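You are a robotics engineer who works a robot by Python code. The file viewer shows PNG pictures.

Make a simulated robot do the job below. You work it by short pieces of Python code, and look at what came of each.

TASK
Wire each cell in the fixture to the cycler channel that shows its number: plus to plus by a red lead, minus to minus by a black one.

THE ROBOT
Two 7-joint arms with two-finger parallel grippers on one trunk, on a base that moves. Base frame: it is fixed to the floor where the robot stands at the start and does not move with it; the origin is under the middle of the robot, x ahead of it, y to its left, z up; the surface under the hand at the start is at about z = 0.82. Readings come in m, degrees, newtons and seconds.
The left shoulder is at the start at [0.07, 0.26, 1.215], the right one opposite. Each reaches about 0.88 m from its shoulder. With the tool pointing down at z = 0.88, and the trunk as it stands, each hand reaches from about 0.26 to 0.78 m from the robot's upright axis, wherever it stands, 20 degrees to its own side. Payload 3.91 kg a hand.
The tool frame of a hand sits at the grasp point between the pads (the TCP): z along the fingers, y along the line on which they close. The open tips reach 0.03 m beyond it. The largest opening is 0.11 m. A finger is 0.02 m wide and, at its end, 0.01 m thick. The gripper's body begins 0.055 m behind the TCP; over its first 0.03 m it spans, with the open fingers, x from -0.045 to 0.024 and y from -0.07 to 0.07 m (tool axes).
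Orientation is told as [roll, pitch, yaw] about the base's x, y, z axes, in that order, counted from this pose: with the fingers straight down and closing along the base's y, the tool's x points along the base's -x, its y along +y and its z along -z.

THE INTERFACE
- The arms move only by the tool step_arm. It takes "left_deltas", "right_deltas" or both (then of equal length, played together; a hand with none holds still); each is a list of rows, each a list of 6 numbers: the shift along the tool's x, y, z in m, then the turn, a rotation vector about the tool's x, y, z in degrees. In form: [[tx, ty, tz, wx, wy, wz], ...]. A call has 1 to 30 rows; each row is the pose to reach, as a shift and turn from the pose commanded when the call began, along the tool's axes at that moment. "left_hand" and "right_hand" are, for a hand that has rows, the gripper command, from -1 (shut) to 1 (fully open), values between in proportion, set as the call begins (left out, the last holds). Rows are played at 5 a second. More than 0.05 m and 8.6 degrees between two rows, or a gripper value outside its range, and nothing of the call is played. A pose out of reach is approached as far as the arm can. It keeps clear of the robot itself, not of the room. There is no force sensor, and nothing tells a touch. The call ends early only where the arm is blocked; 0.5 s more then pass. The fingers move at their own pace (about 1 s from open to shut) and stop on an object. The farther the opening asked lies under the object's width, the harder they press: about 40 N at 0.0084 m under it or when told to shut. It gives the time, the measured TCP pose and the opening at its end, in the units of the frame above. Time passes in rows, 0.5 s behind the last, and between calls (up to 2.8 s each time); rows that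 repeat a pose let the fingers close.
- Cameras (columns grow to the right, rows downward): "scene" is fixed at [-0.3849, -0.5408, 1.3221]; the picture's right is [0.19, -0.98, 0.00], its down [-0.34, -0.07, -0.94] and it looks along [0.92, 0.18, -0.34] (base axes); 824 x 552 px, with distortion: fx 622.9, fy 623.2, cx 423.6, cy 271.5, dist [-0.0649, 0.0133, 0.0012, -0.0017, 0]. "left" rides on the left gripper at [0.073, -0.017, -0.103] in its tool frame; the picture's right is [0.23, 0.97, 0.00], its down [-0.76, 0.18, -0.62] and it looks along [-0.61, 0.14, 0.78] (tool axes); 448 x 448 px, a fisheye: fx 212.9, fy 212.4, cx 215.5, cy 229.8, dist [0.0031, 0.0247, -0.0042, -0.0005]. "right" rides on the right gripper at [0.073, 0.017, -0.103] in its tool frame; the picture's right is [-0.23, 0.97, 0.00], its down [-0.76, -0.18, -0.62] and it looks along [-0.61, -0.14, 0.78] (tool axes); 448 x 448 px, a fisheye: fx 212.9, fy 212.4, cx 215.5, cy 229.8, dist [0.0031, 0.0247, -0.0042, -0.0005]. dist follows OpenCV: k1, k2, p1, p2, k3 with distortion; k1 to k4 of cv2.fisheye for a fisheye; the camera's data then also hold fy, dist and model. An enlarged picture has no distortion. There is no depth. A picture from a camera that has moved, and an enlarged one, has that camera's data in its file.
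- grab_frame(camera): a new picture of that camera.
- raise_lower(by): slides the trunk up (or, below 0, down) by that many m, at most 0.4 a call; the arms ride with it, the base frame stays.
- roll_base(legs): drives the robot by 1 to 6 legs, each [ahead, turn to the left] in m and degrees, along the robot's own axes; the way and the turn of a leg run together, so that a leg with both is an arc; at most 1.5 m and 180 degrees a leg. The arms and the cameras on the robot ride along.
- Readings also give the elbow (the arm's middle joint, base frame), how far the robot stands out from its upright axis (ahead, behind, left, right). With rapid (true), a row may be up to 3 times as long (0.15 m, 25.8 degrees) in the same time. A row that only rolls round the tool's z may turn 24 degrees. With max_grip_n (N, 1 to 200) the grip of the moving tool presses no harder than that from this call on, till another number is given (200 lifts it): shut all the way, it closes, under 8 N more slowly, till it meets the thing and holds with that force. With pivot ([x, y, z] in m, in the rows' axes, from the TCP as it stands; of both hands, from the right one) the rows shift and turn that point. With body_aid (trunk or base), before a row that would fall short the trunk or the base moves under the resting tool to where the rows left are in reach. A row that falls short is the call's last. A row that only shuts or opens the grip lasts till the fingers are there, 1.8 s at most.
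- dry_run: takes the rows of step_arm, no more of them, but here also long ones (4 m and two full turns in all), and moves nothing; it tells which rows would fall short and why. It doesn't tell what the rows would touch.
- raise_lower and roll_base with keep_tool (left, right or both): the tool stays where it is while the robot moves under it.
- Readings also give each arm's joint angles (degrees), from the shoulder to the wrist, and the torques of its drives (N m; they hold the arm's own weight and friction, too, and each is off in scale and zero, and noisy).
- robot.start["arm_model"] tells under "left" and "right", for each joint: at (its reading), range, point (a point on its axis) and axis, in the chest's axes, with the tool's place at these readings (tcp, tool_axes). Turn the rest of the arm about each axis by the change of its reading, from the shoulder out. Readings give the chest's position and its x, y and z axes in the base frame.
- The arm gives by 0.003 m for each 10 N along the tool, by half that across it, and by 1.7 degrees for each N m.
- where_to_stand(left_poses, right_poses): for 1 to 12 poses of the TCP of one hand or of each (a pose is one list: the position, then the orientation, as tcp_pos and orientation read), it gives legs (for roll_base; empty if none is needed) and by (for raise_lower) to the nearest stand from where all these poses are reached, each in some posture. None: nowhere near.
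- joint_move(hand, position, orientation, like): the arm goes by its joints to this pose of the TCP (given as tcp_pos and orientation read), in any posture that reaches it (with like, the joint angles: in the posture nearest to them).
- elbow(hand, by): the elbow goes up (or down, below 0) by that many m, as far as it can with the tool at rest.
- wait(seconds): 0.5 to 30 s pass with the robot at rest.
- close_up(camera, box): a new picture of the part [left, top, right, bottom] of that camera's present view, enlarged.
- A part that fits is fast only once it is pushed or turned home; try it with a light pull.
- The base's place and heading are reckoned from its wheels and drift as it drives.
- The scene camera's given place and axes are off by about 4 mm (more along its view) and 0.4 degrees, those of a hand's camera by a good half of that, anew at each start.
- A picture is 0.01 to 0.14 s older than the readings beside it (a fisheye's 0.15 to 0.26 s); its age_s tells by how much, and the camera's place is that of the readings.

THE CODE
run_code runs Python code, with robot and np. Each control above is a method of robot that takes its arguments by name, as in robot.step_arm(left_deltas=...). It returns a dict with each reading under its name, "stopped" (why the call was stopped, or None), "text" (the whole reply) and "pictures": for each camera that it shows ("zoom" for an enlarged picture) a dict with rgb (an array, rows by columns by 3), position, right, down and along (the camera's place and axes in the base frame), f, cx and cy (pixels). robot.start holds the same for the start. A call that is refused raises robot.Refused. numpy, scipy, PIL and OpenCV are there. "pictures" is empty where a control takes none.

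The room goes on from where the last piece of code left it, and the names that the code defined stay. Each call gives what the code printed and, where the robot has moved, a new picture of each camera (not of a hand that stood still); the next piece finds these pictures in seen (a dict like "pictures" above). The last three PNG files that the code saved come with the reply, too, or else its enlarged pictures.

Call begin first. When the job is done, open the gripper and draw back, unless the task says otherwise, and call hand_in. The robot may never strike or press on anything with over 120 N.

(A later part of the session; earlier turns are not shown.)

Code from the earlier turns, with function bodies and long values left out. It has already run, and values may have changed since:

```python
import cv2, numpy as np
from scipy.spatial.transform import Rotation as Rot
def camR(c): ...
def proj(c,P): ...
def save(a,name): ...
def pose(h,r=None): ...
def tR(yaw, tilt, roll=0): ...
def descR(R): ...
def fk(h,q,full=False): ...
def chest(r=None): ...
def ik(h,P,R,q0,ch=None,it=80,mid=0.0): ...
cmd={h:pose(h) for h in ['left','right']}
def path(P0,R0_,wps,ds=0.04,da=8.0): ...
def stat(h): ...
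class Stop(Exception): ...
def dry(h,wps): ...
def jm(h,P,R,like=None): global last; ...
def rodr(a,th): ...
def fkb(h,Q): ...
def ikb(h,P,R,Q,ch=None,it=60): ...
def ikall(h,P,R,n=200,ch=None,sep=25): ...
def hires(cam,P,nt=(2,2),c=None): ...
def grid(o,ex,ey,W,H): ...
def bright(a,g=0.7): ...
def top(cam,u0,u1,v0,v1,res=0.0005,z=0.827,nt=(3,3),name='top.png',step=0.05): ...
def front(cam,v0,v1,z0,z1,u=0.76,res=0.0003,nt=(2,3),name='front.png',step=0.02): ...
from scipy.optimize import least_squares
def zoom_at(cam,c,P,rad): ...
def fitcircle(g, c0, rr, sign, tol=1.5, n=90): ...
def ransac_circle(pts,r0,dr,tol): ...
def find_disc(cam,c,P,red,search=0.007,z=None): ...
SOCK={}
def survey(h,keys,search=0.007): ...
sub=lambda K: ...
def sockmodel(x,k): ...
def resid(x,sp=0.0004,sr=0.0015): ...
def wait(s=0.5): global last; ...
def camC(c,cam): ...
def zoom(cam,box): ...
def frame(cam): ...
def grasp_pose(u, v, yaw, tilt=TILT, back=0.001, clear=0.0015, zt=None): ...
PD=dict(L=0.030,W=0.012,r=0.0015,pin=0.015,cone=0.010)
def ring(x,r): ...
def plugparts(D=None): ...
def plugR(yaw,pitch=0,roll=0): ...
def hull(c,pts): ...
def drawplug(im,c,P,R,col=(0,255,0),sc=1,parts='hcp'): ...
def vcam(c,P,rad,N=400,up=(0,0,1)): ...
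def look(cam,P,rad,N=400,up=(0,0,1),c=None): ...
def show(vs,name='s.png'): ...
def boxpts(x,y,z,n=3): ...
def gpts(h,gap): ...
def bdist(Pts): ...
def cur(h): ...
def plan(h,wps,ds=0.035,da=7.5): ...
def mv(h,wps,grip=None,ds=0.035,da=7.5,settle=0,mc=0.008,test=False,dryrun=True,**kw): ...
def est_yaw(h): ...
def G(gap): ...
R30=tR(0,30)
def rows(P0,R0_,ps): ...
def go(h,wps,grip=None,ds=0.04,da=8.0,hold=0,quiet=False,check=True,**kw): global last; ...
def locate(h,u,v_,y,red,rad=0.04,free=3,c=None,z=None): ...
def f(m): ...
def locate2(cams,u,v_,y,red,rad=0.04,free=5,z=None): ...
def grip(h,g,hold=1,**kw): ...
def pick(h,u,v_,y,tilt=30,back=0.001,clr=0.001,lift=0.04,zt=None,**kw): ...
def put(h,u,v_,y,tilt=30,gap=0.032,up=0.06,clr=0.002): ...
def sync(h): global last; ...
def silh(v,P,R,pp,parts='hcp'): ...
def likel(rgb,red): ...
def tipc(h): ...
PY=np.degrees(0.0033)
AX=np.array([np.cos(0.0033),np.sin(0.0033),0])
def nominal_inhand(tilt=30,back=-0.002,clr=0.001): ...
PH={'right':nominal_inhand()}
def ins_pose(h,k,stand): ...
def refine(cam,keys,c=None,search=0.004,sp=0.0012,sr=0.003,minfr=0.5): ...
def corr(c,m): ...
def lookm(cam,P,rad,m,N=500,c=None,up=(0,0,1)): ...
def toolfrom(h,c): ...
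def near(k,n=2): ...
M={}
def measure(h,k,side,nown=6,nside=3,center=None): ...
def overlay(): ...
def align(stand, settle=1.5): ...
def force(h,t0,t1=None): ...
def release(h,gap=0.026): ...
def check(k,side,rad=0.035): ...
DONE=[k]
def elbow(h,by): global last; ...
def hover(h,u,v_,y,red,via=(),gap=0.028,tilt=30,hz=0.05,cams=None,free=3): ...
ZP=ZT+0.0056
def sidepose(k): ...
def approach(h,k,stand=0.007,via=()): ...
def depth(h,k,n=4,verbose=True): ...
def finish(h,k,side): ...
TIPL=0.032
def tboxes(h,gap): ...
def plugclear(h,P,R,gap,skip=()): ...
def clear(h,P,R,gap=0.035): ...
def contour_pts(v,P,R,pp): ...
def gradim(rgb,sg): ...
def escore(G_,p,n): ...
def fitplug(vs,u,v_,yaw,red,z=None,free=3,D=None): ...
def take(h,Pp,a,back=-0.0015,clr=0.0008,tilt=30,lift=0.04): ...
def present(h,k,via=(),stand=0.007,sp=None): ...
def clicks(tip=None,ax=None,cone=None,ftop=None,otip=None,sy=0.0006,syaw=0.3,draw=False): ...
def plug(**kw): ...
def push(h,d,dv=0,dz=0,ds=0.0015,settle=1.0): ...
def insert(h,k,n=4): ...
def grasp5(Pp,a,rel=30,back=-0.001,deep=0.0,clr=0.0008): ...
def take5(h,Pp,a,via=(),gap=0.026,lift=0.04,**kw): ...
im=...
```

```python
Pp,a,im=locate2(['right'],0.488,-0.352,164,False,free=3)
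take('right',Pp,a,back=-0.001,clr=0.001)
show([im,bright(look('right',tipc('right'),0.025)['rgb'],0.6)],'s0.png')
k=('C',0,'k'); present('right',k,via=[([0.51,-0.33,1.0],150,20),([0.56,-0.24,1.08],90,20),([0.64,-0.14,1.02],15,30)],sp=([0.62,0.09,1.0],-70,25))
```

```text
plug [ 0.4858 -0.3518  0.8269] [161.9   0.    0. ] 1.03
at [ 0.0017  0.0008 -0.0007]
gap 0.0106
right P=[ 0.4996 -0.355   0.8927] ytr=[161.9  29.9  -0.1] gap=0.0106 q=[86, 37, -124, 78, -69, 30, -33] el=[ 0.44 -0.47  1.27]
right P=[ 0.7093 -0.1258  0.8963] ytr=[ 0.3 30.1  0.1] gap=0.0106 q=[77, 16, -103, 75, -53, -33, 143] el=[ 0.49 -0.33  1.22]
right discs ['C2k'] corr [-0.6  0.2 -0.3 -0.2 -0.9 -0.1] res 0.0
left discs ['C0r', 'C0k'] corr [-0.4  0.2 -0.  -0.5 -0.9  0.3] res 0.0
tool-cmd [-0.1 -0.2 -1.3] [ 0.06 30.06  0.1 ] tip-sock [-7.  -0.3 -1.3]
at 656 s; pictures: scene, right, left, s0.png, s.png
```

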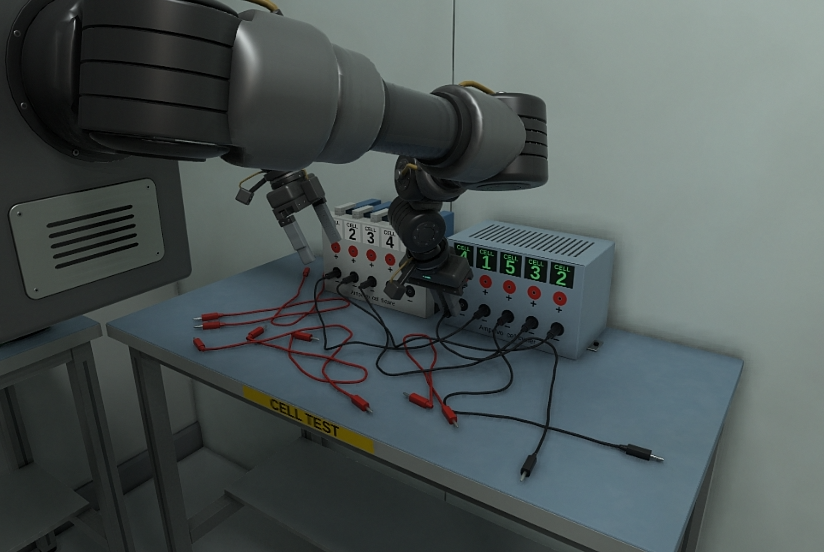

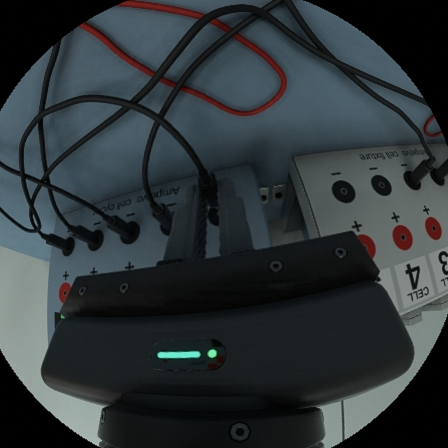

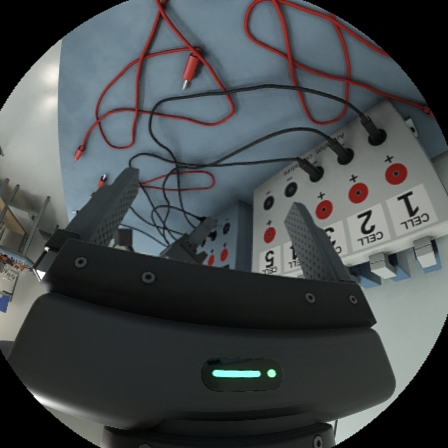

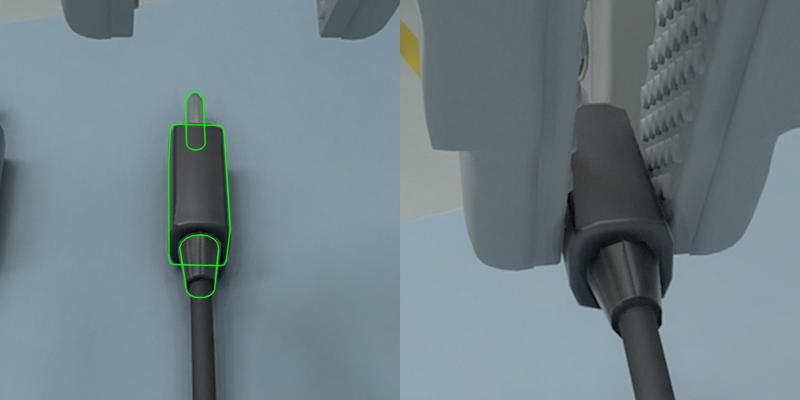

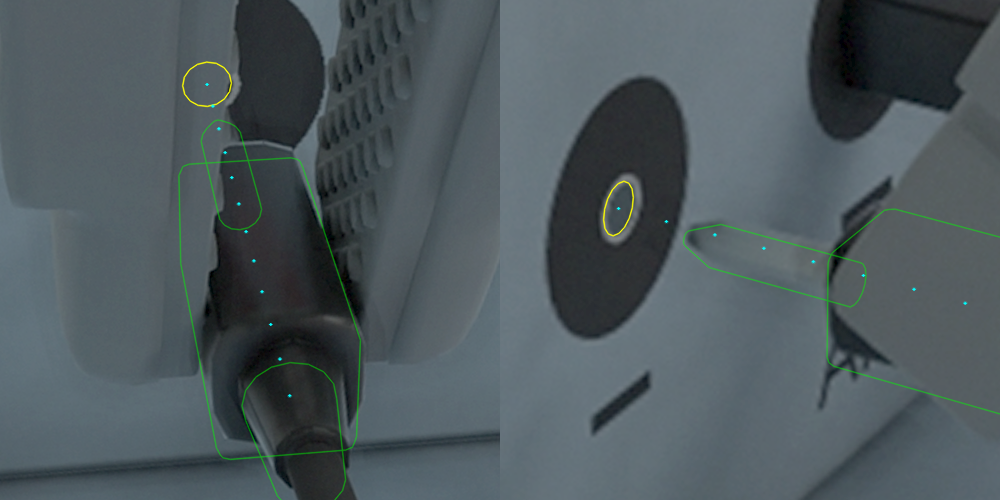

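```python
GOOD={}
def near(k,n=2):
    L=[kk for kk in SOCK if kk!=k and np.linalg.norm(SOCK[kk]-SOCK[k])<0.19]
    return sorted(L,key=lambda kk:np.linalg.norm(SOCK[kk]-SOCK[k])+0.05*(kk[2]!=k[2])+0.04*(kk in DONE))
def refine(cam,keys,c=None,search=0.004,sp=0.0012,sr=0.003,minfr=0.5,want=3,verbose=True):
    c=c or frame(cam); obs=[]
    for k in keys:
        uv=proj(c,SOCK[k])
        if cam!='scene' and (np.linalg.norm(uv-[215,230])>195 or uv[1]>285): continue
        o=find_disc(cam,c,SOCK[k],k[2]=='r',search)
        if o and o['fr']>minfr and abs(o['r']-0.012)<0.0005: obs.append((k,o['d']))
        if len(obs)>=want: break
    cR=camR(c); cp=c['position']
    def f(m):
        p=cp+cR@m[:3]; R=cR@Rot.from_rotvec(m[3:]).as_matrix()
        return np.r_[np.concatenate([np.cross(R.T@(SOCK[k]-p),d)/0.00007 for k,d in obs]+[[]]),m[:3]/sp,m[3:]/sr]
    s=least_squares(f,np.zeros(6),x_scale=0.001); GOOD[cam]=[k for k,_ in obs]
    res=np.abs(s.fun[:-6]).max().round(1) if obs else 0
    if verbose or res>3 or len(obs)<2: print(cam,'discs',[''.join(map(str,k)) for k,_ in obs],'corr',(s.x*1000).round(1),'res',res)
    return s.x
def measure(h,k,side,nown=None,nside=None):
    c=frame(h); m=refine(h,near(k),c); Pt,Rt=toolfrom(h,corr(c,m)); own=list(GOOD[h])
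    p,Rp=PH[h]; Pp=Pt+Rt@p; Rw=Rt@Rp; tip=Pp+Rw[:,0]*TIPL
    v1=lookm(h,Pp+Rw[:,0]*0.006,0.0235,m,c=c)
    c2=frame(side); sg=np.sign(c2['position'][1]-SOCK[k][1])
    ks=[kk for kk in near(k) if (SOCK[kk][1]-SOCK[k][1])*sg>-0.01][:4]
    m2=refine(side,[k]+ks,c2); v2=lookm(side,(tip+SOCK[k])/2-AX*0.01,0.022,m2,c=c2)
    M.update(h=h,k=k,Pt=Pt,Rt=Rt,v1=v1,v2=v2,cmd=cmd[h],own=own)
    print('tool-cmd',((Pt-cmd[h][0])*1000).round(1),descR(Rt).round(2),'tip-sock',((tip-SOCK[k])*1000).round(1))
    overlay()
def depth(h,k,n=4,verbose=True):
    c=frame(h); m=refine(h,M['own']+[kk for kk in near(k) if kk not in M['own']][:4],c,verbose=False)
    Pt,Rt=toolfrom(h,corr(c,m)); p,Rp=PH[h]
    tip=Pt+Rt@(p+Rp[:,0]*TIPL); e=tip-SOCK[k]; e=np.array([e@AX,e[1]-e[0]*AX[1],e[2]]); off=Pt-cmd[h][0]
    if verbose: print(' tool-cmd',(off*1000).round(1),descR(Rt).round(1),'tip',(e*1000).round(1))
    return e,off
def check(k,side,rad=0.035):
    c=frame(side); sg=np.sign(c['position'][1]-SOCK[k][1])
    m=refine(side,[kk for kk in near(k) if (SOCK[kk][1]-SOCK[k][1])*sg>-0.01][:4],c,verbose=False,want=2)
    v=lookm(side,SOCK[k]-AX*0.018,rad,m,c=c,N=400); im=bright(v['rgb'],0.6); raw=im.copy()
    drawplug(im,v,SOCK[k]-AX*PD['L']/2,plugR(PY),parts='hc'); return (0.4*im+0.6*raw).astype(np.uint8)
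clicks(tip=(684,236),ax=(815,266),cone=(311,450),ftop=142)
measure('right',k,'left')
```

```text
dx [-1.07 -0.09 -1.06 -2.5   0.01] res [ 0.  -0.   0.1 -0.   0.  -0.2 -0.2 -0.2 -0.2 -0.3  0. ] p [-0.   0.7 28.8]
tip-sock [-6.66 -0.37 -1.2 ] yaw,pitch [ 0.1 -2.4]
right discs ['F4k', 'C2k', 'F3k'] corr [-0.9  0.2 -0.8  0.2  1.2 -0.9] res 0.4
left discs ['C0k', 'C0r', 'F4k'] corr [-0.6 -0.2 -0.2 -1.4 -0.3 -0.4] res 0.2
tool-cmd [-0.6 -0.1 -1.2] [ 0.19 30.05  0.1 ] tip-sock [-7.2 -0.2 -1.1]
at 656 s; pictures: s.png
```

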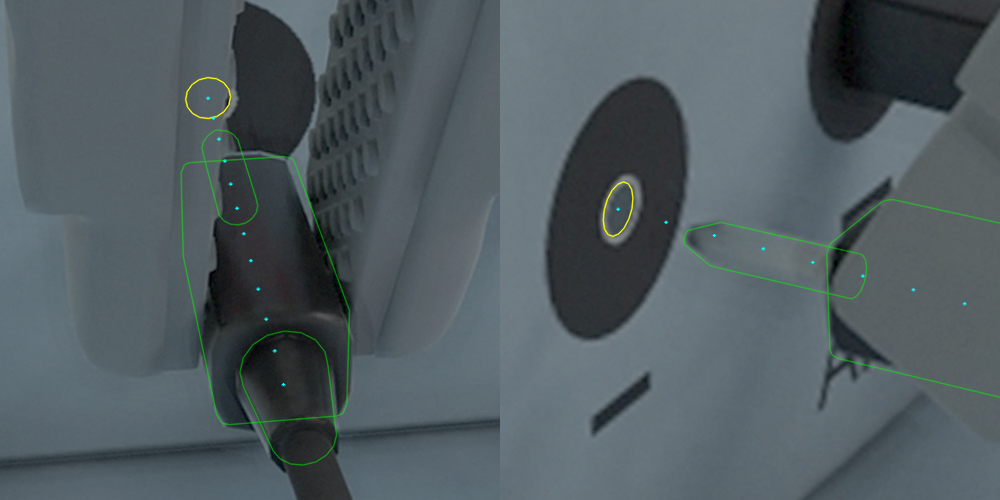

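```python
plug(tip=(686,237),ax=(815,266),cone=(304,439),ftop=152)
```

```text
dx [-0.06 -0.05  0.2   0.29  0.02] res [ 0.1 -0.2  0.3 -0.1 -0.1 -0.1 -0.2 -0.   0.   0.   0.1] p [-0.1  0.7 29. ]
tip-sock [-7.02 -0.22 -1.04] yaw,pitch [ 0.2 -2.2]
tip mm [[-0.9, -0.1, -0.6], [4.8, -0.5, -0.7], [10.1, -0.5, -0.6], [17.0, -0.4, -0.6]] lag [4.5]
seated 17.0, after light pull 17.1 (pull 1.4 mm)
at 676 s; pictures: scene, right, s.png
```

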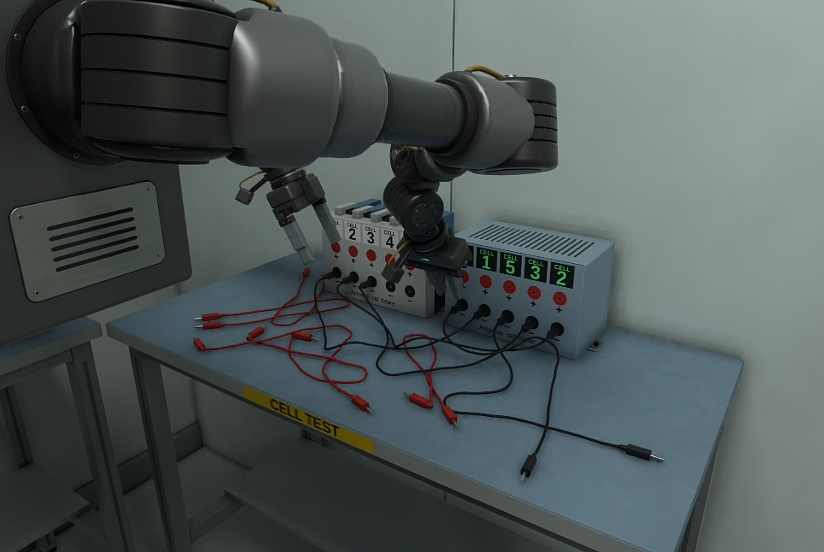

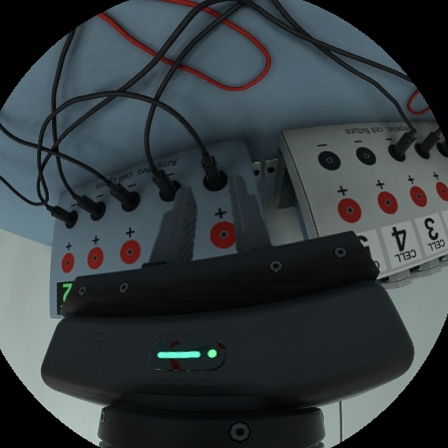

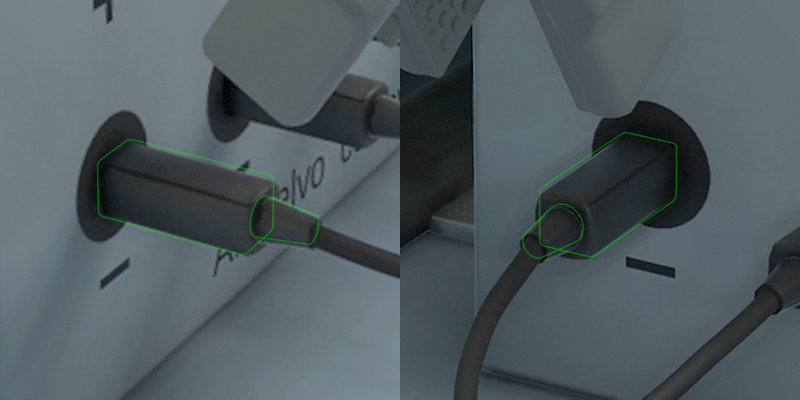

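```python
def present(h,k,via=(),stand=0.007,sp=None):
    v=SOCK[k][1]; s='left' if h=='right' else 'right'
    w=sp or (([0.62,min(v-0.21,-0.06),1.0],70,25) if s=='right' else ([0.62,max(v+0.21,0.0),1.0],-70,25))
    approach(h,k,stand=stand,via=via)
    sync(s); mv(s,[w],grip=1,settle=1.5)
    measure(h,k,s)
mv('left',[([0.60,0.28,1.04],-65,20)])
mv('right',[([0.64,-0.16,1.0],10,25),([0.56,-0.3,1.02],100,5),([0.52,-0.39,1.0],185,10)],grip=G(0.028),settle=1.0)
Pp,a,im0=locate2(['right'],0.478,-0.393,192,False,free=3)
Pp,a,im=hover('right',Pp[0],Pp[1],a[0],False); show([im0,im])
```

```text
plug [ 0.4604 -0.4022  0.8269] [187.8   0.    0. ] 0.91
right P=[ 0.4784 -0.4003  0.9031] ytr=[-172.1   29.9    0.3] gap=0.0279 q=[93, 36, -134, 86, -72, 25, -53] el=[ 0.44 -0.46  1.29]
plug [ 0.4596 -0.4015  0.8269] [187.9   0.    0. ] 1.09
at 687 s; pictures: scene, right, left, s.png
```

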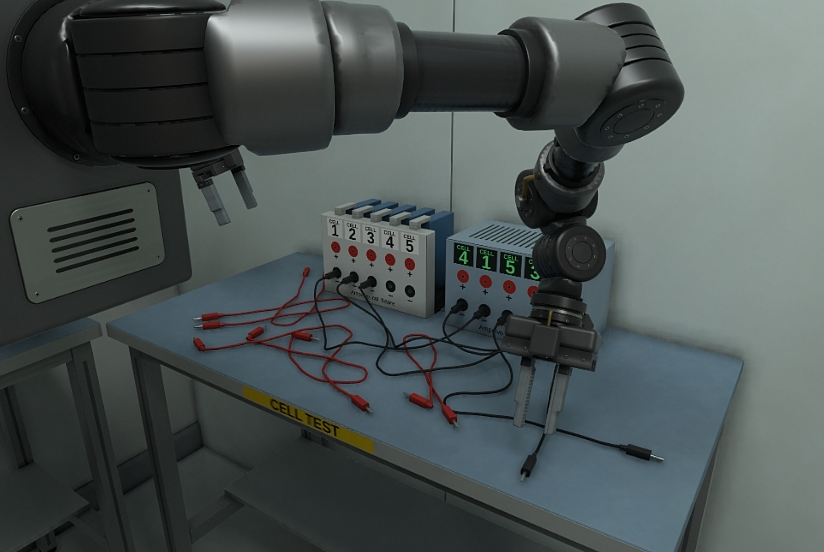

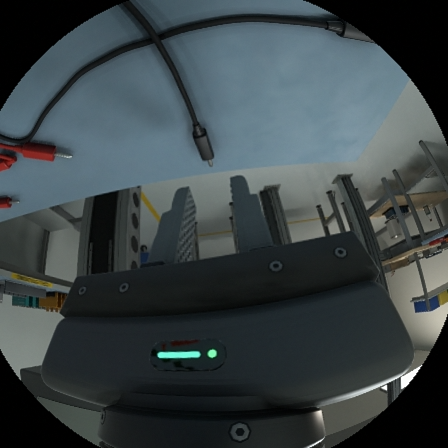

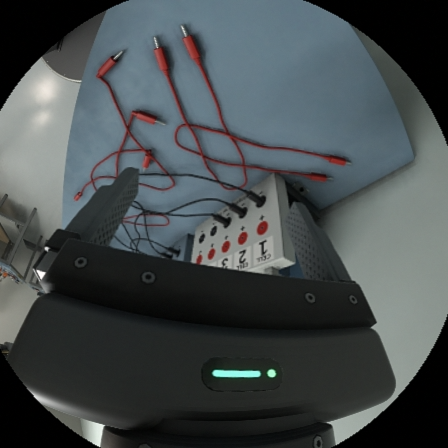

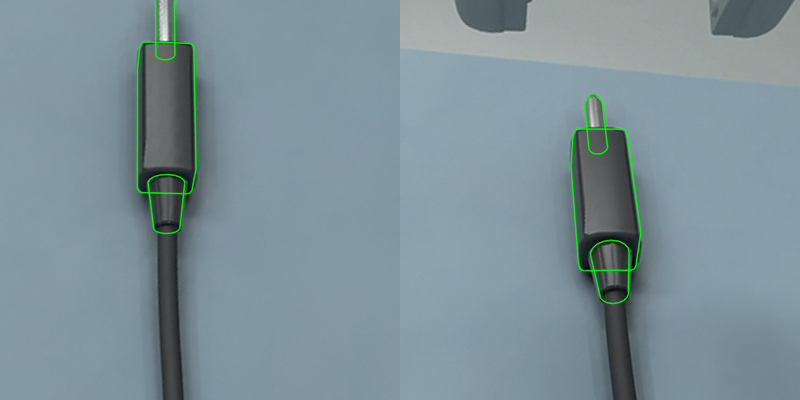

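```python
take('right',Pp,a,back=-0.001,clr=0.001)
k=('F',3,'k'); present('right',k,via=[([0.48,-0.36,1.02],170,15),([0.48,-0.18,1.12],110,15),([0.53,0.01,1.10],55,25),([0.62,0.035,0.99],15,30)])
```

```text
at [-0.0007  0.0003 -0.0003]
gap 0.011
right P=[ 0.4731 -0.3997  0.8931] ytr=[-172.1   30.     0.2] gap=0.011 q=[91, 37, -133, 85, -72, 23, -53] el=[ 0.44 -0.47  1.28]
right P=[0.7106 0.036  0.8988] ytr=[ 0.4 30.3 -0.2] gap=0.011 q=[77, -9, -103, 51, -57, -29, 146] el=[ 0.48 -0.17  1.21]
right discs ['F4k', 'F2k', 'F1k'] corr [-0.3 -0.4 -0.4  0.6 -0.1  0.8] res 0.2
left discs ['F3k', 'F2k', 'F3r'] corr [-0.6 -0.6 -1.1  0.1 -1.   0.5] res 0.4
tool-cmd [ 0.8 -0.6  0.5] [ 0.33 30.22 -0.13] tip-sock [-6.1 -0.5  0.6]
at 706 s; pictures: scene, right, left, s.png
```

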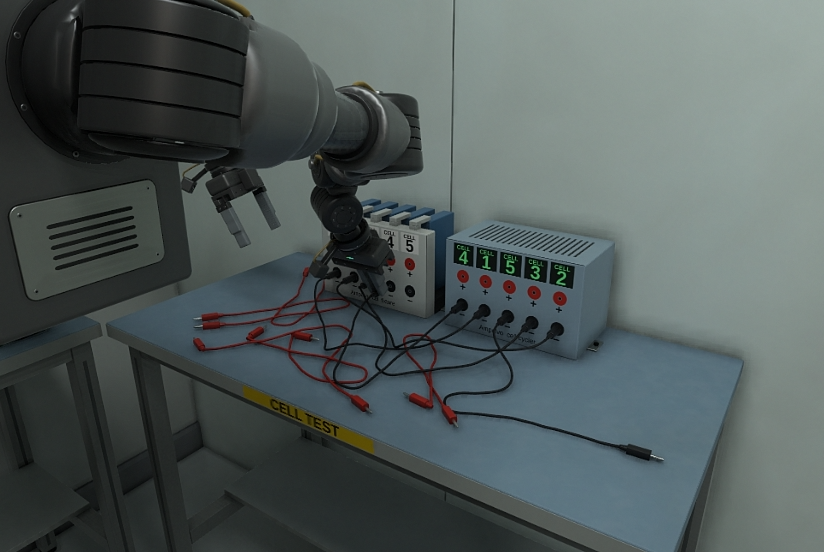

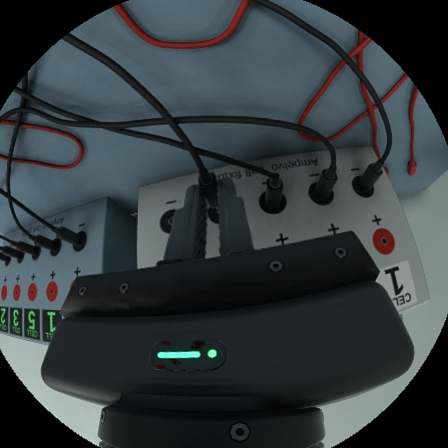

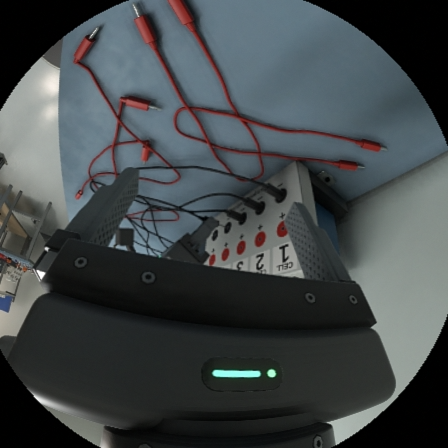

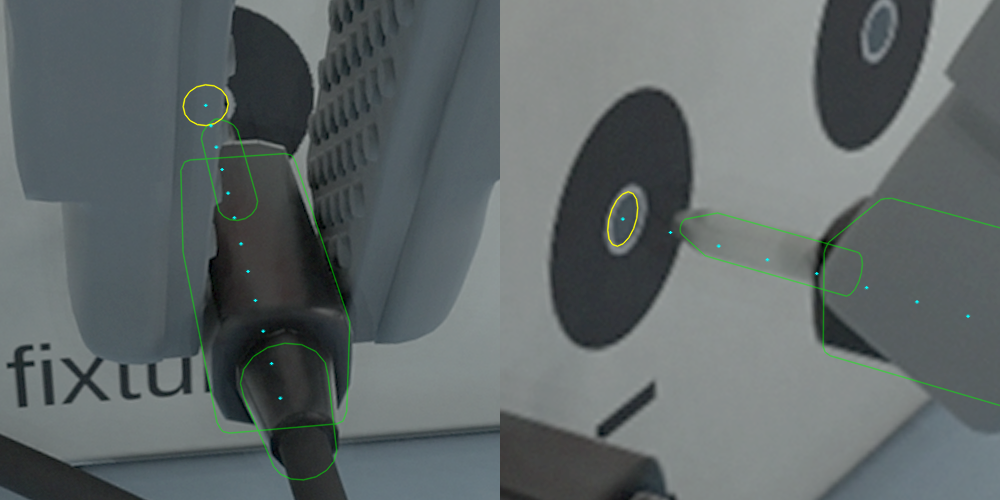

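```python
plug(tip=(673,220),ax=(808,258),cone=(304,440),ftop=141)
```

```text
dx [-1.19 -0.17  0.36 -0.15  0.02] res [ 0.   0.1 -0.  -0.2  0.1 -0.1 -0.3 -0.2  0.1 -0.   0.1] p [-0.1  0.6 30.2]
tip-sock [-4.91 -0.68  0.86] yaw,pitch [0.3 0.1]
tip mm [[-2.3, 0.1, -0.1], [5.1, -0.6, -0.3], [10.2, -0.6, -0.3], [17.4, -0.4, -0.4]] lag [3.7]
seated 17.4, after light pull 17.4 (pull 1.3 mm)
at 723 s; pictures: scene, right, s.png
```

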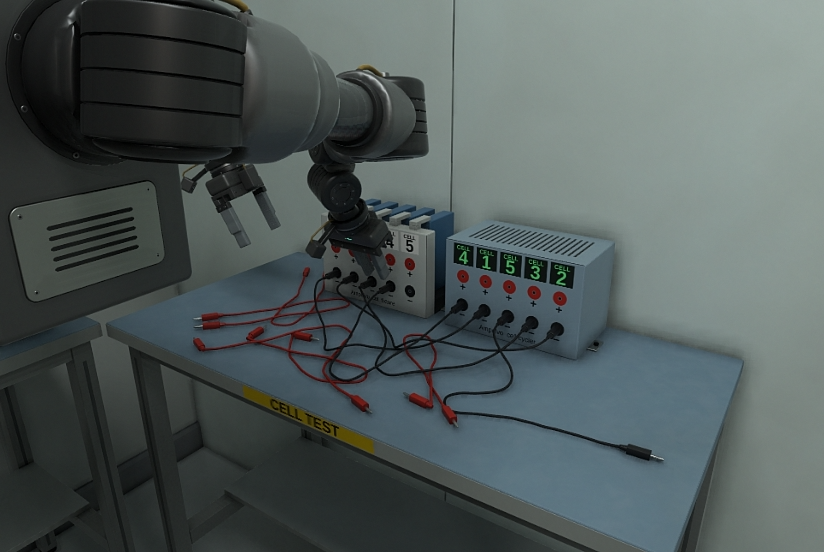

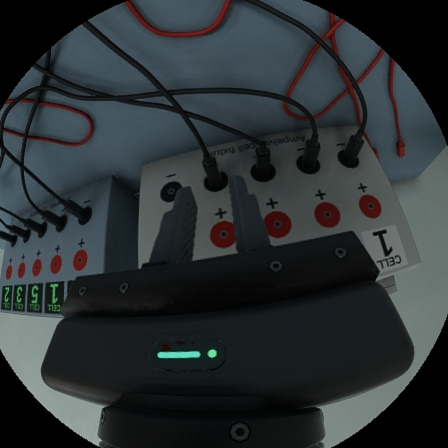

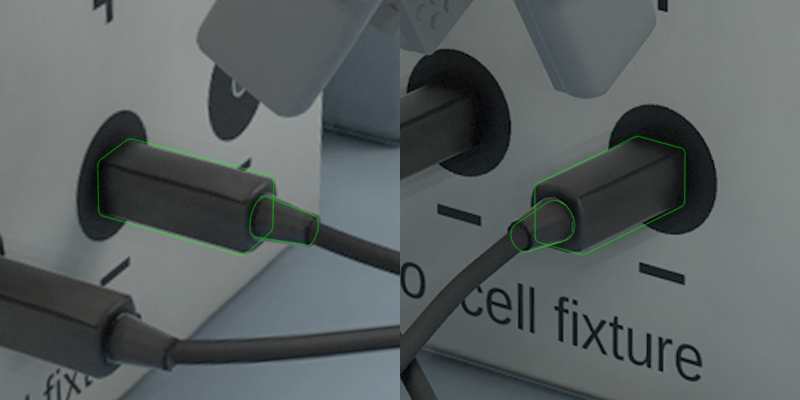

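```python
Pp,a,im=hover('right',0.566,-0.503,274,False,via=[([0.64,0.0,1.0],15,25),([0.56,-0.25,1.04],120,5),([0.56,-0.46,1.0],240,5),([0.565,-0.49,0.95],274,15)]); show([im])
```

```text
right P=[ 0.5657 -0.4873  0.9024] ytr=[-85.9  29.9  -0.3] gap=0.0277 q=[91, 39, -131, 87, -72, -18, -132] el=[ 0.43 -0.48  1.29]
plug [ 0.5653 -0.509   0.8269] [273.2   0.    0. ] 1.06
at 734 s; pictures: scene, right, s.png
```

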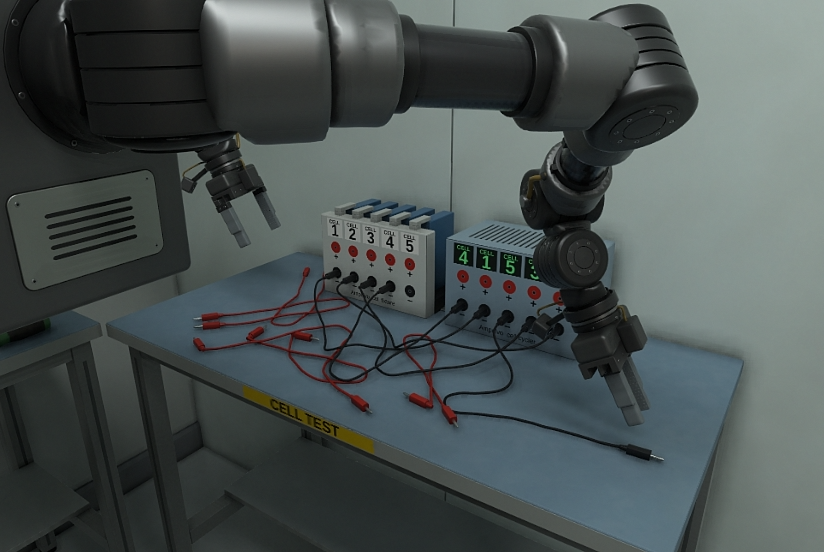

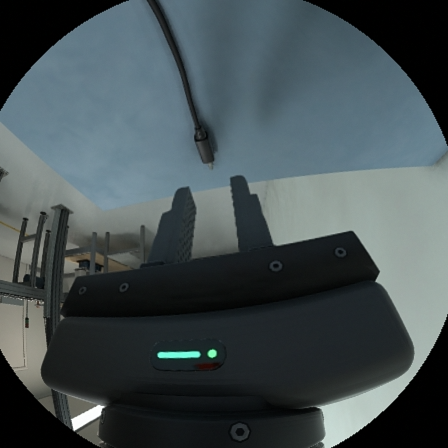

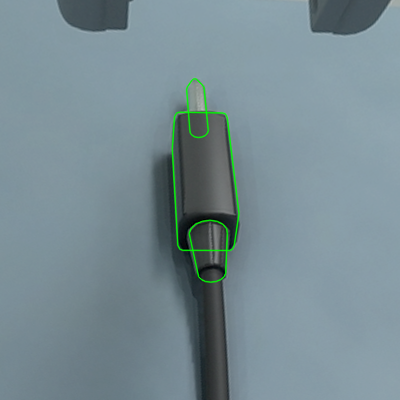

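```python
take('right',Pp,a,back=-0.001,clr=0.001)
k=('F',4,'k'); present('right',k,via=[([0.54,-0.46,1.0],250,10),([0.48,-0.28,1.12],170,5),([0.52,-0.06,1.12],80,20),([0.62,-0.01,0.99],15,30)])
```

```text
at [ 0.0003 -0.0008  0.0003]
gap 0.0108
right P=[ 0.5652 -0.4963  0.8931] ytr=[-86.6  29.9   0. ] gap=0.0108 q=[87, 41, -126, 85, -73, -21, -134] el=[ 0.43 -0.48  1.27]
right P=[ 0.7105 -0.0095  0.8978] ytr=[ 0.  30.1  0.2] gap=0.0108 q=[77, -2, -105, 59, -56, -30, 148] el=[ 0.49 -0.22  1.21]
right discs ['F3k', 'F2k', 'C0k'] corr [-0.9  0.9 -1.1 -1.  -1.1 -0.3] res 0.1
left discs ['F4k', 'F3k', 'F4r'] corr [ 0.2  0.3 -1.  -1.2 -0.9 -0. ] res 0.3
tool-cmd [ 1.3 -0.3 -0.8] [-0.01 30.28  0.12] tip-sock [-5.5 -0.4 -0.6]
at 754 s; pictures: scene, right, left, s.png
```

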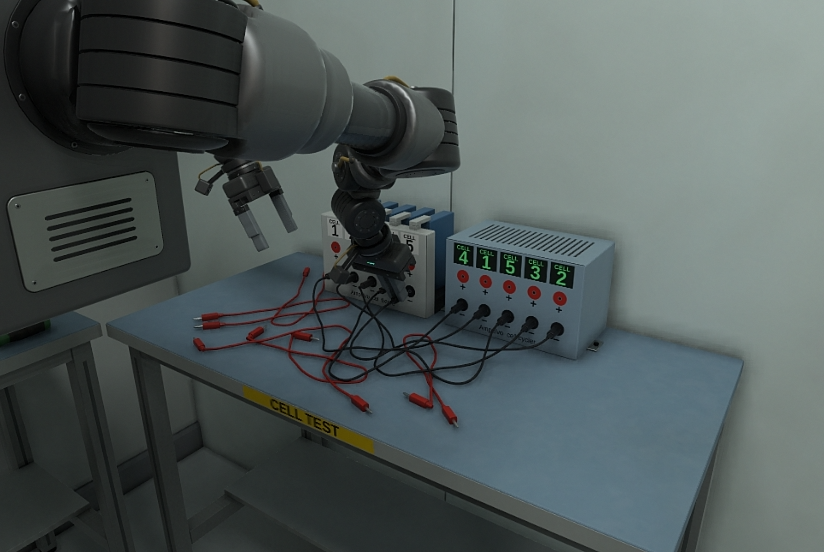

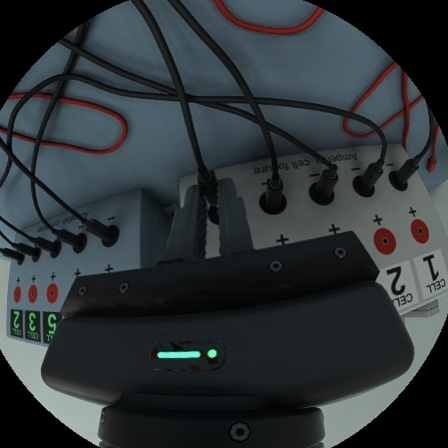

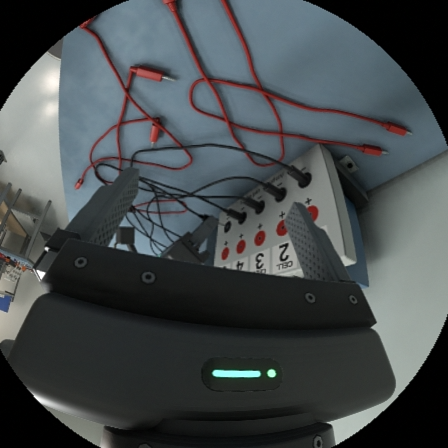

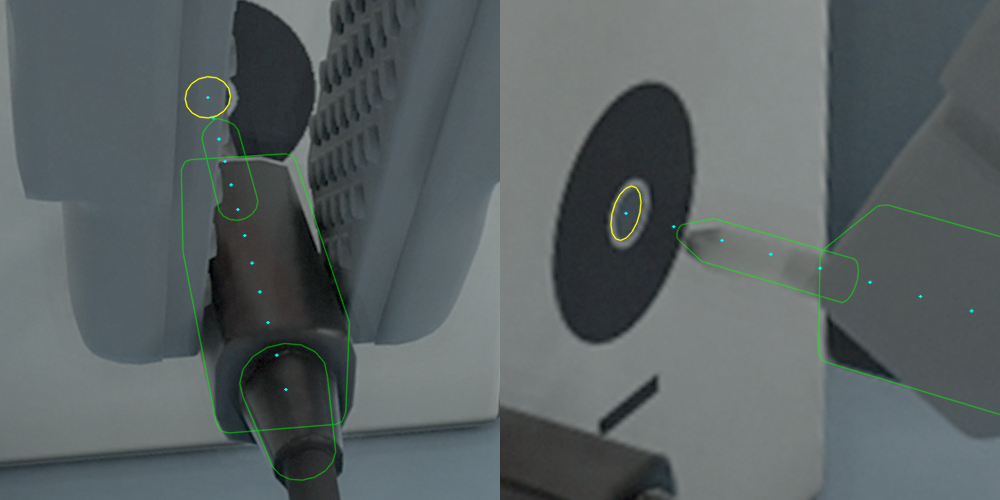

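```python
plug(tip=(685,240),ax=(810,272),cone=(309,463),ftop=157)
mv('right',[([0.64,-0.10,1.0],10,20),([0.62,-0.16,1.07],5,0)],grip=1)
mv('left',[([0.64,0.26,1.07],-10,0)],settle=1.2)
a=top('right',0.40,0.78,-0.42,0.18,res=0.0006,name='top.png',nt=(2,4),z=ZP)
a=top('left',0.40,0.88,-0.05,0.47,res=0.0006,name='top2.png',nt=(3,3),z=ZP)
```

```text
dx [ 0.64 -0.34  0.36 -0.15  0.07] res [ 0.4 -0.6  0.8 -0.3 -0.3 -0.2 -0.6  0.1  0.1 -0.   0.2] p [ 1.7  0.5 30.2]
tip-sock [-5.9  -0.69 -1.3 ] yaw,pitch [0.1 0.1]
tip mm [[-2.1, 0.3, 0.0], [3.9, -0.8, -0.1], [10.8, -0.9, -0.3], [17.0, -0.7, -0.4]] lag [4.6]
seated 17.0, after light pull 17.0 (pull 1.1 mm)
at 776 s; pictures: scene, right, left, s.png, top.png, top2.png
```

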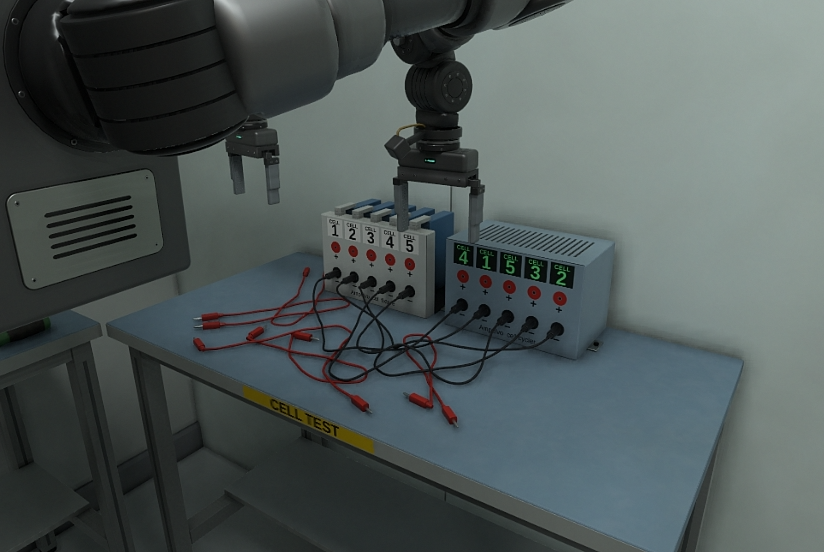

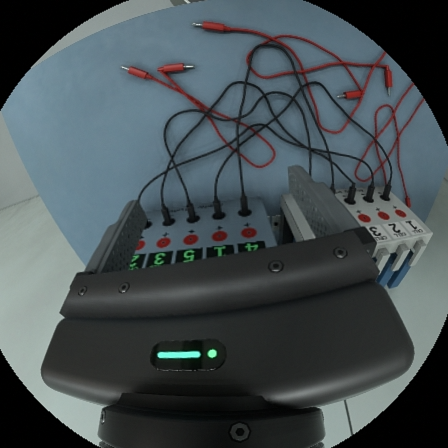

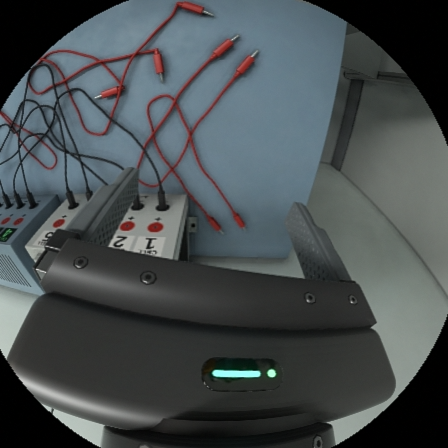

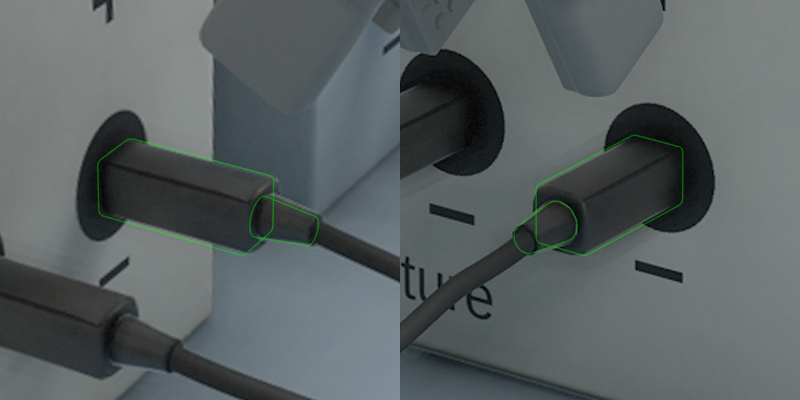

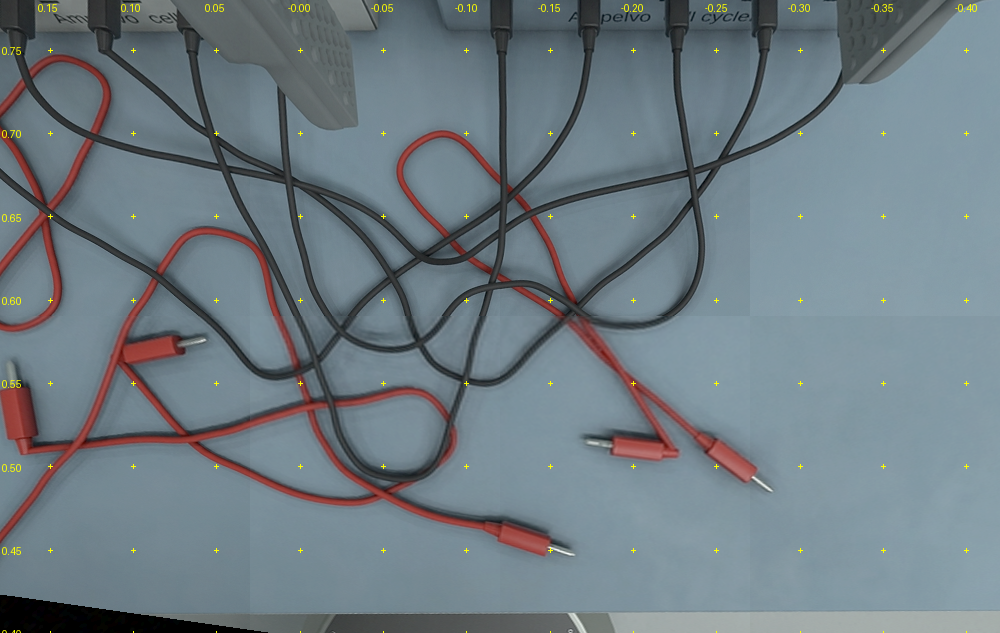

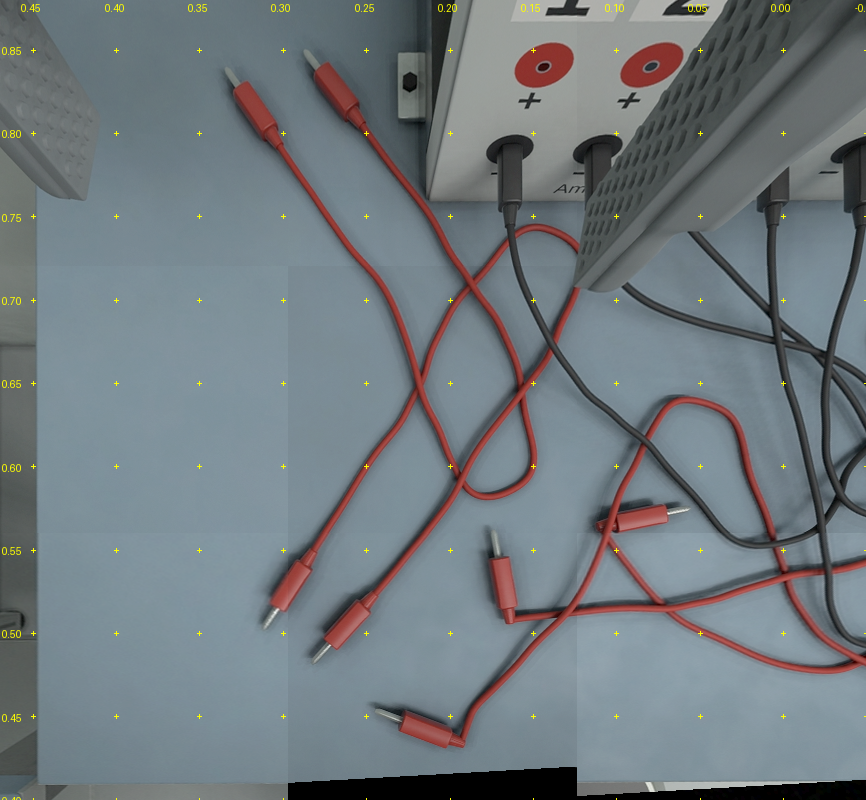

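```python
cp,cR=chest(); print(cp)
def best(h,P,R,ch,n=60):
    o=[o for o in ikall(h,P,R,n=n,ch=ch) if o[0][1]<90 and o[0][2]<0]
    return f"{o[0][2]:3.0f}" if o else '  -'
KS=[('F',i,'r') for i in (0,1,2,4)]+[('C',i,'r') for i in range(5)]
for hd,du in [(-15,0),(-25,0),(-35,0),(-25,0.04),(15,0),(25,0)]:
    ch=(cp+[du,0,0],Rot.from_euler('z',hd,degrees=True).as_matrix()@cR); h='left' if hd<0 else 'right'
    s=f'{h} {hd} {du}: '+' '.join(best(h,SOCK[k]-[0.01,0,0]-0.03*R30[:,2],R30,ch) for k in KS)
    if hd<0: s+=' | '+' '.join(best(h,*grasp_pose(*p),ch) for p in [(0.815,0.317,32),(0.528,0.295,147),(0.53,0.168,8),(0.568,0.085,-82),(0.443,0.215,70)])
    print(s)
```

```text
[0.0502 0.0003 1.3068]
left -15 0:  22  22  22  24  21  15   7   -   - |  47  13  20  40   4
left -25 0:  16  17  18  19  23  26  22  15   - |  27  15  15  33   4
left -35 0:  19  10  14  15  17  18  23  28  23 |  26  13  10  28   2
left -25 0.04:  14  15  15  15  17  19  20  16   8 |  25  15  10  26   2
right 15 0:  15  20  24  23  22  23  21  29  37
right 25 0:  25  22  20  18  18  17  25  32  35
at 776 s; pictures: none, as the robot has not moved
```

```python
mv('left',[([0.60,0.34,1.08],-50,10)])
sync('right')
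Pp,a,im=hover('right',0.505,-0.257,232,True,via=[([0.55,-0.22,1.04],110,5),([0.53,-0.24,1.0],215,10)]); show([im])
```

```text
right P=[ 0.5148 -0.2439  0.9038] ytr=[-128.2   30.1    0.2] gap=0.0279 q=[92, 8, -136, 86, -73, 18, -68] el=[ 0.5  -0.29  1.3 ]
plug [ 0.5039 -0.2591  0.8269] [233.7   0.    0. ] 1.21
at 788 s; pictures: scene, right, left, s.png
```

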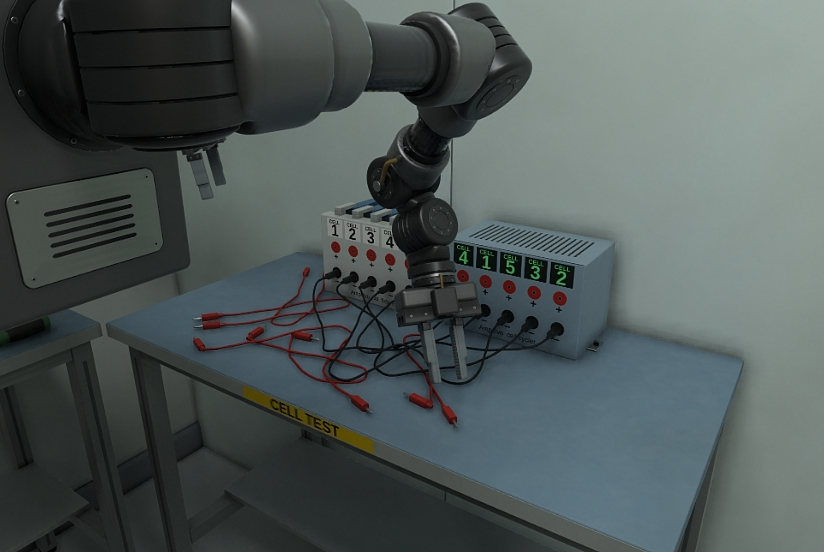

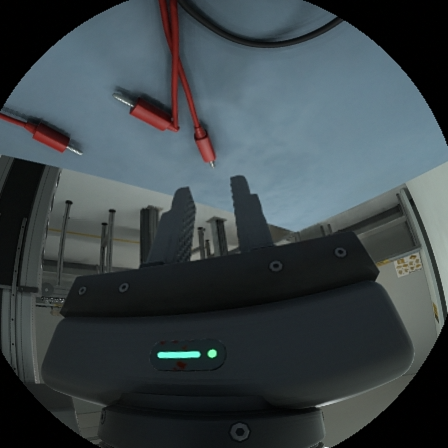

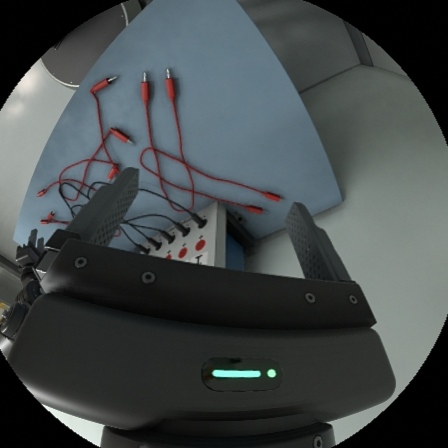

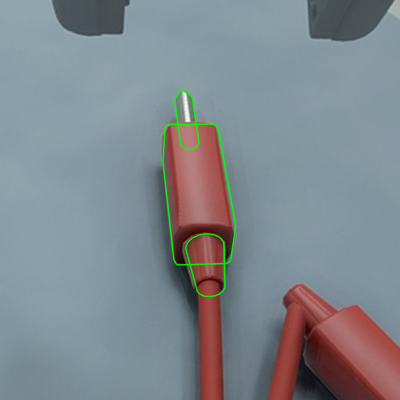

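```python
grip('right',G(0.023),hold=2)
take('right',Pp,a,back=-0.001,clr=0.001)
mv('right',[([0.47,-0.38,0.93],240,15),([0.47,-0.50,1.0],235,10)],ds=0.015,settle=1.0)
z=zoom('scene',[340,280,740,546]); save(bright(z['rgb']),'s2.png')
```

```text
at [0.0001 0.0006 0.0001]
gap 0.0109
right P=[ 0.5117 -0.2473  0.8938] ytr=[-126.2   30.     0.2] gap=0.0109 q=[91, 8, -136, 86, -72, 16, -69] el=[ 0.5  -0.28  1.29]
at 800 s; pictures: scene, right, s2.png
```

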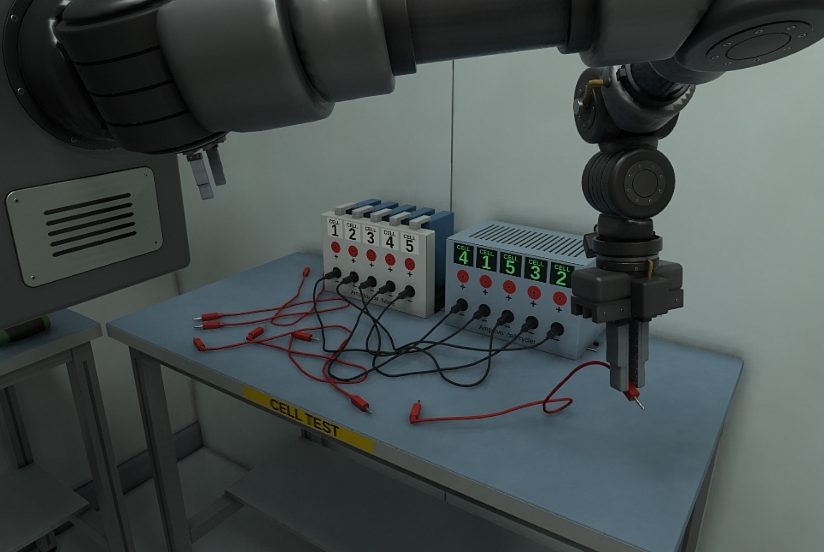

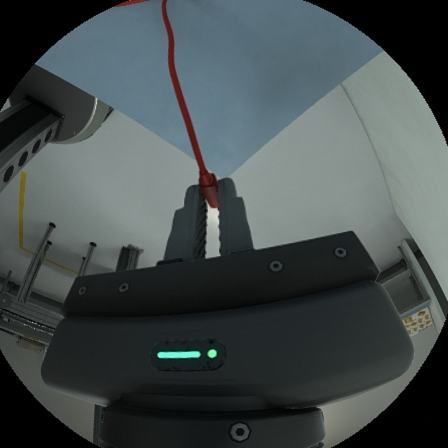

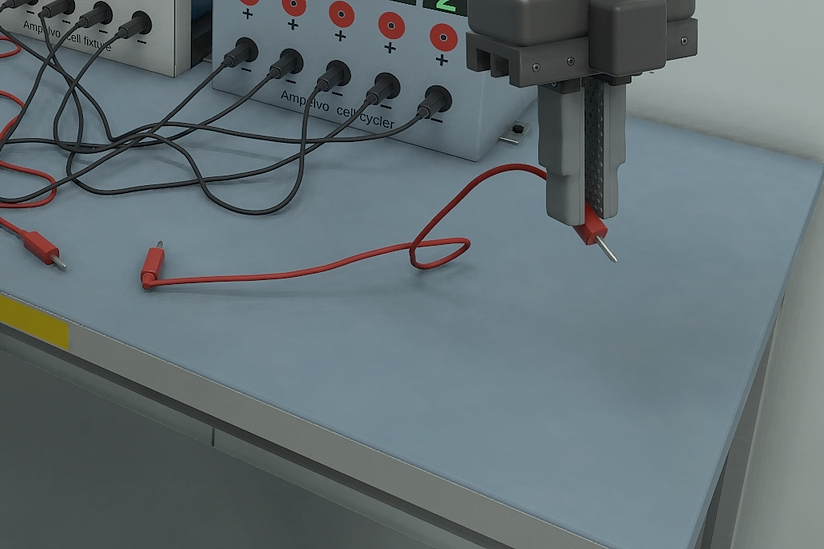

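```python
mv('right',[([0.54,-0.47,1.08],160,10),([0.58,-0.44,1.22],80,25),([0.62,-0.42,1.36],40,45),([0.66,-0.42,1.46],25,50)],ds=0.015,settle=3.0); print(stat('right'))
v1=look('scene',[0.62,-0.44,0.89],0.10,450); v2=look('left',[0.62,-0.44,0.89],0.10,450)
show([bright(v['rgb']) for v in (v1,v2)])
```

```text
right P=[ 0.6595 -0.4193  1.4598] ytr=[25.  50.  -0.1] gap=0.0105 q=[141, 54, -104, 80, -71, 21, 100] el=[ 0.28 -0.55  1.49]
at 812 s; pictures: scene, right, s.png
```

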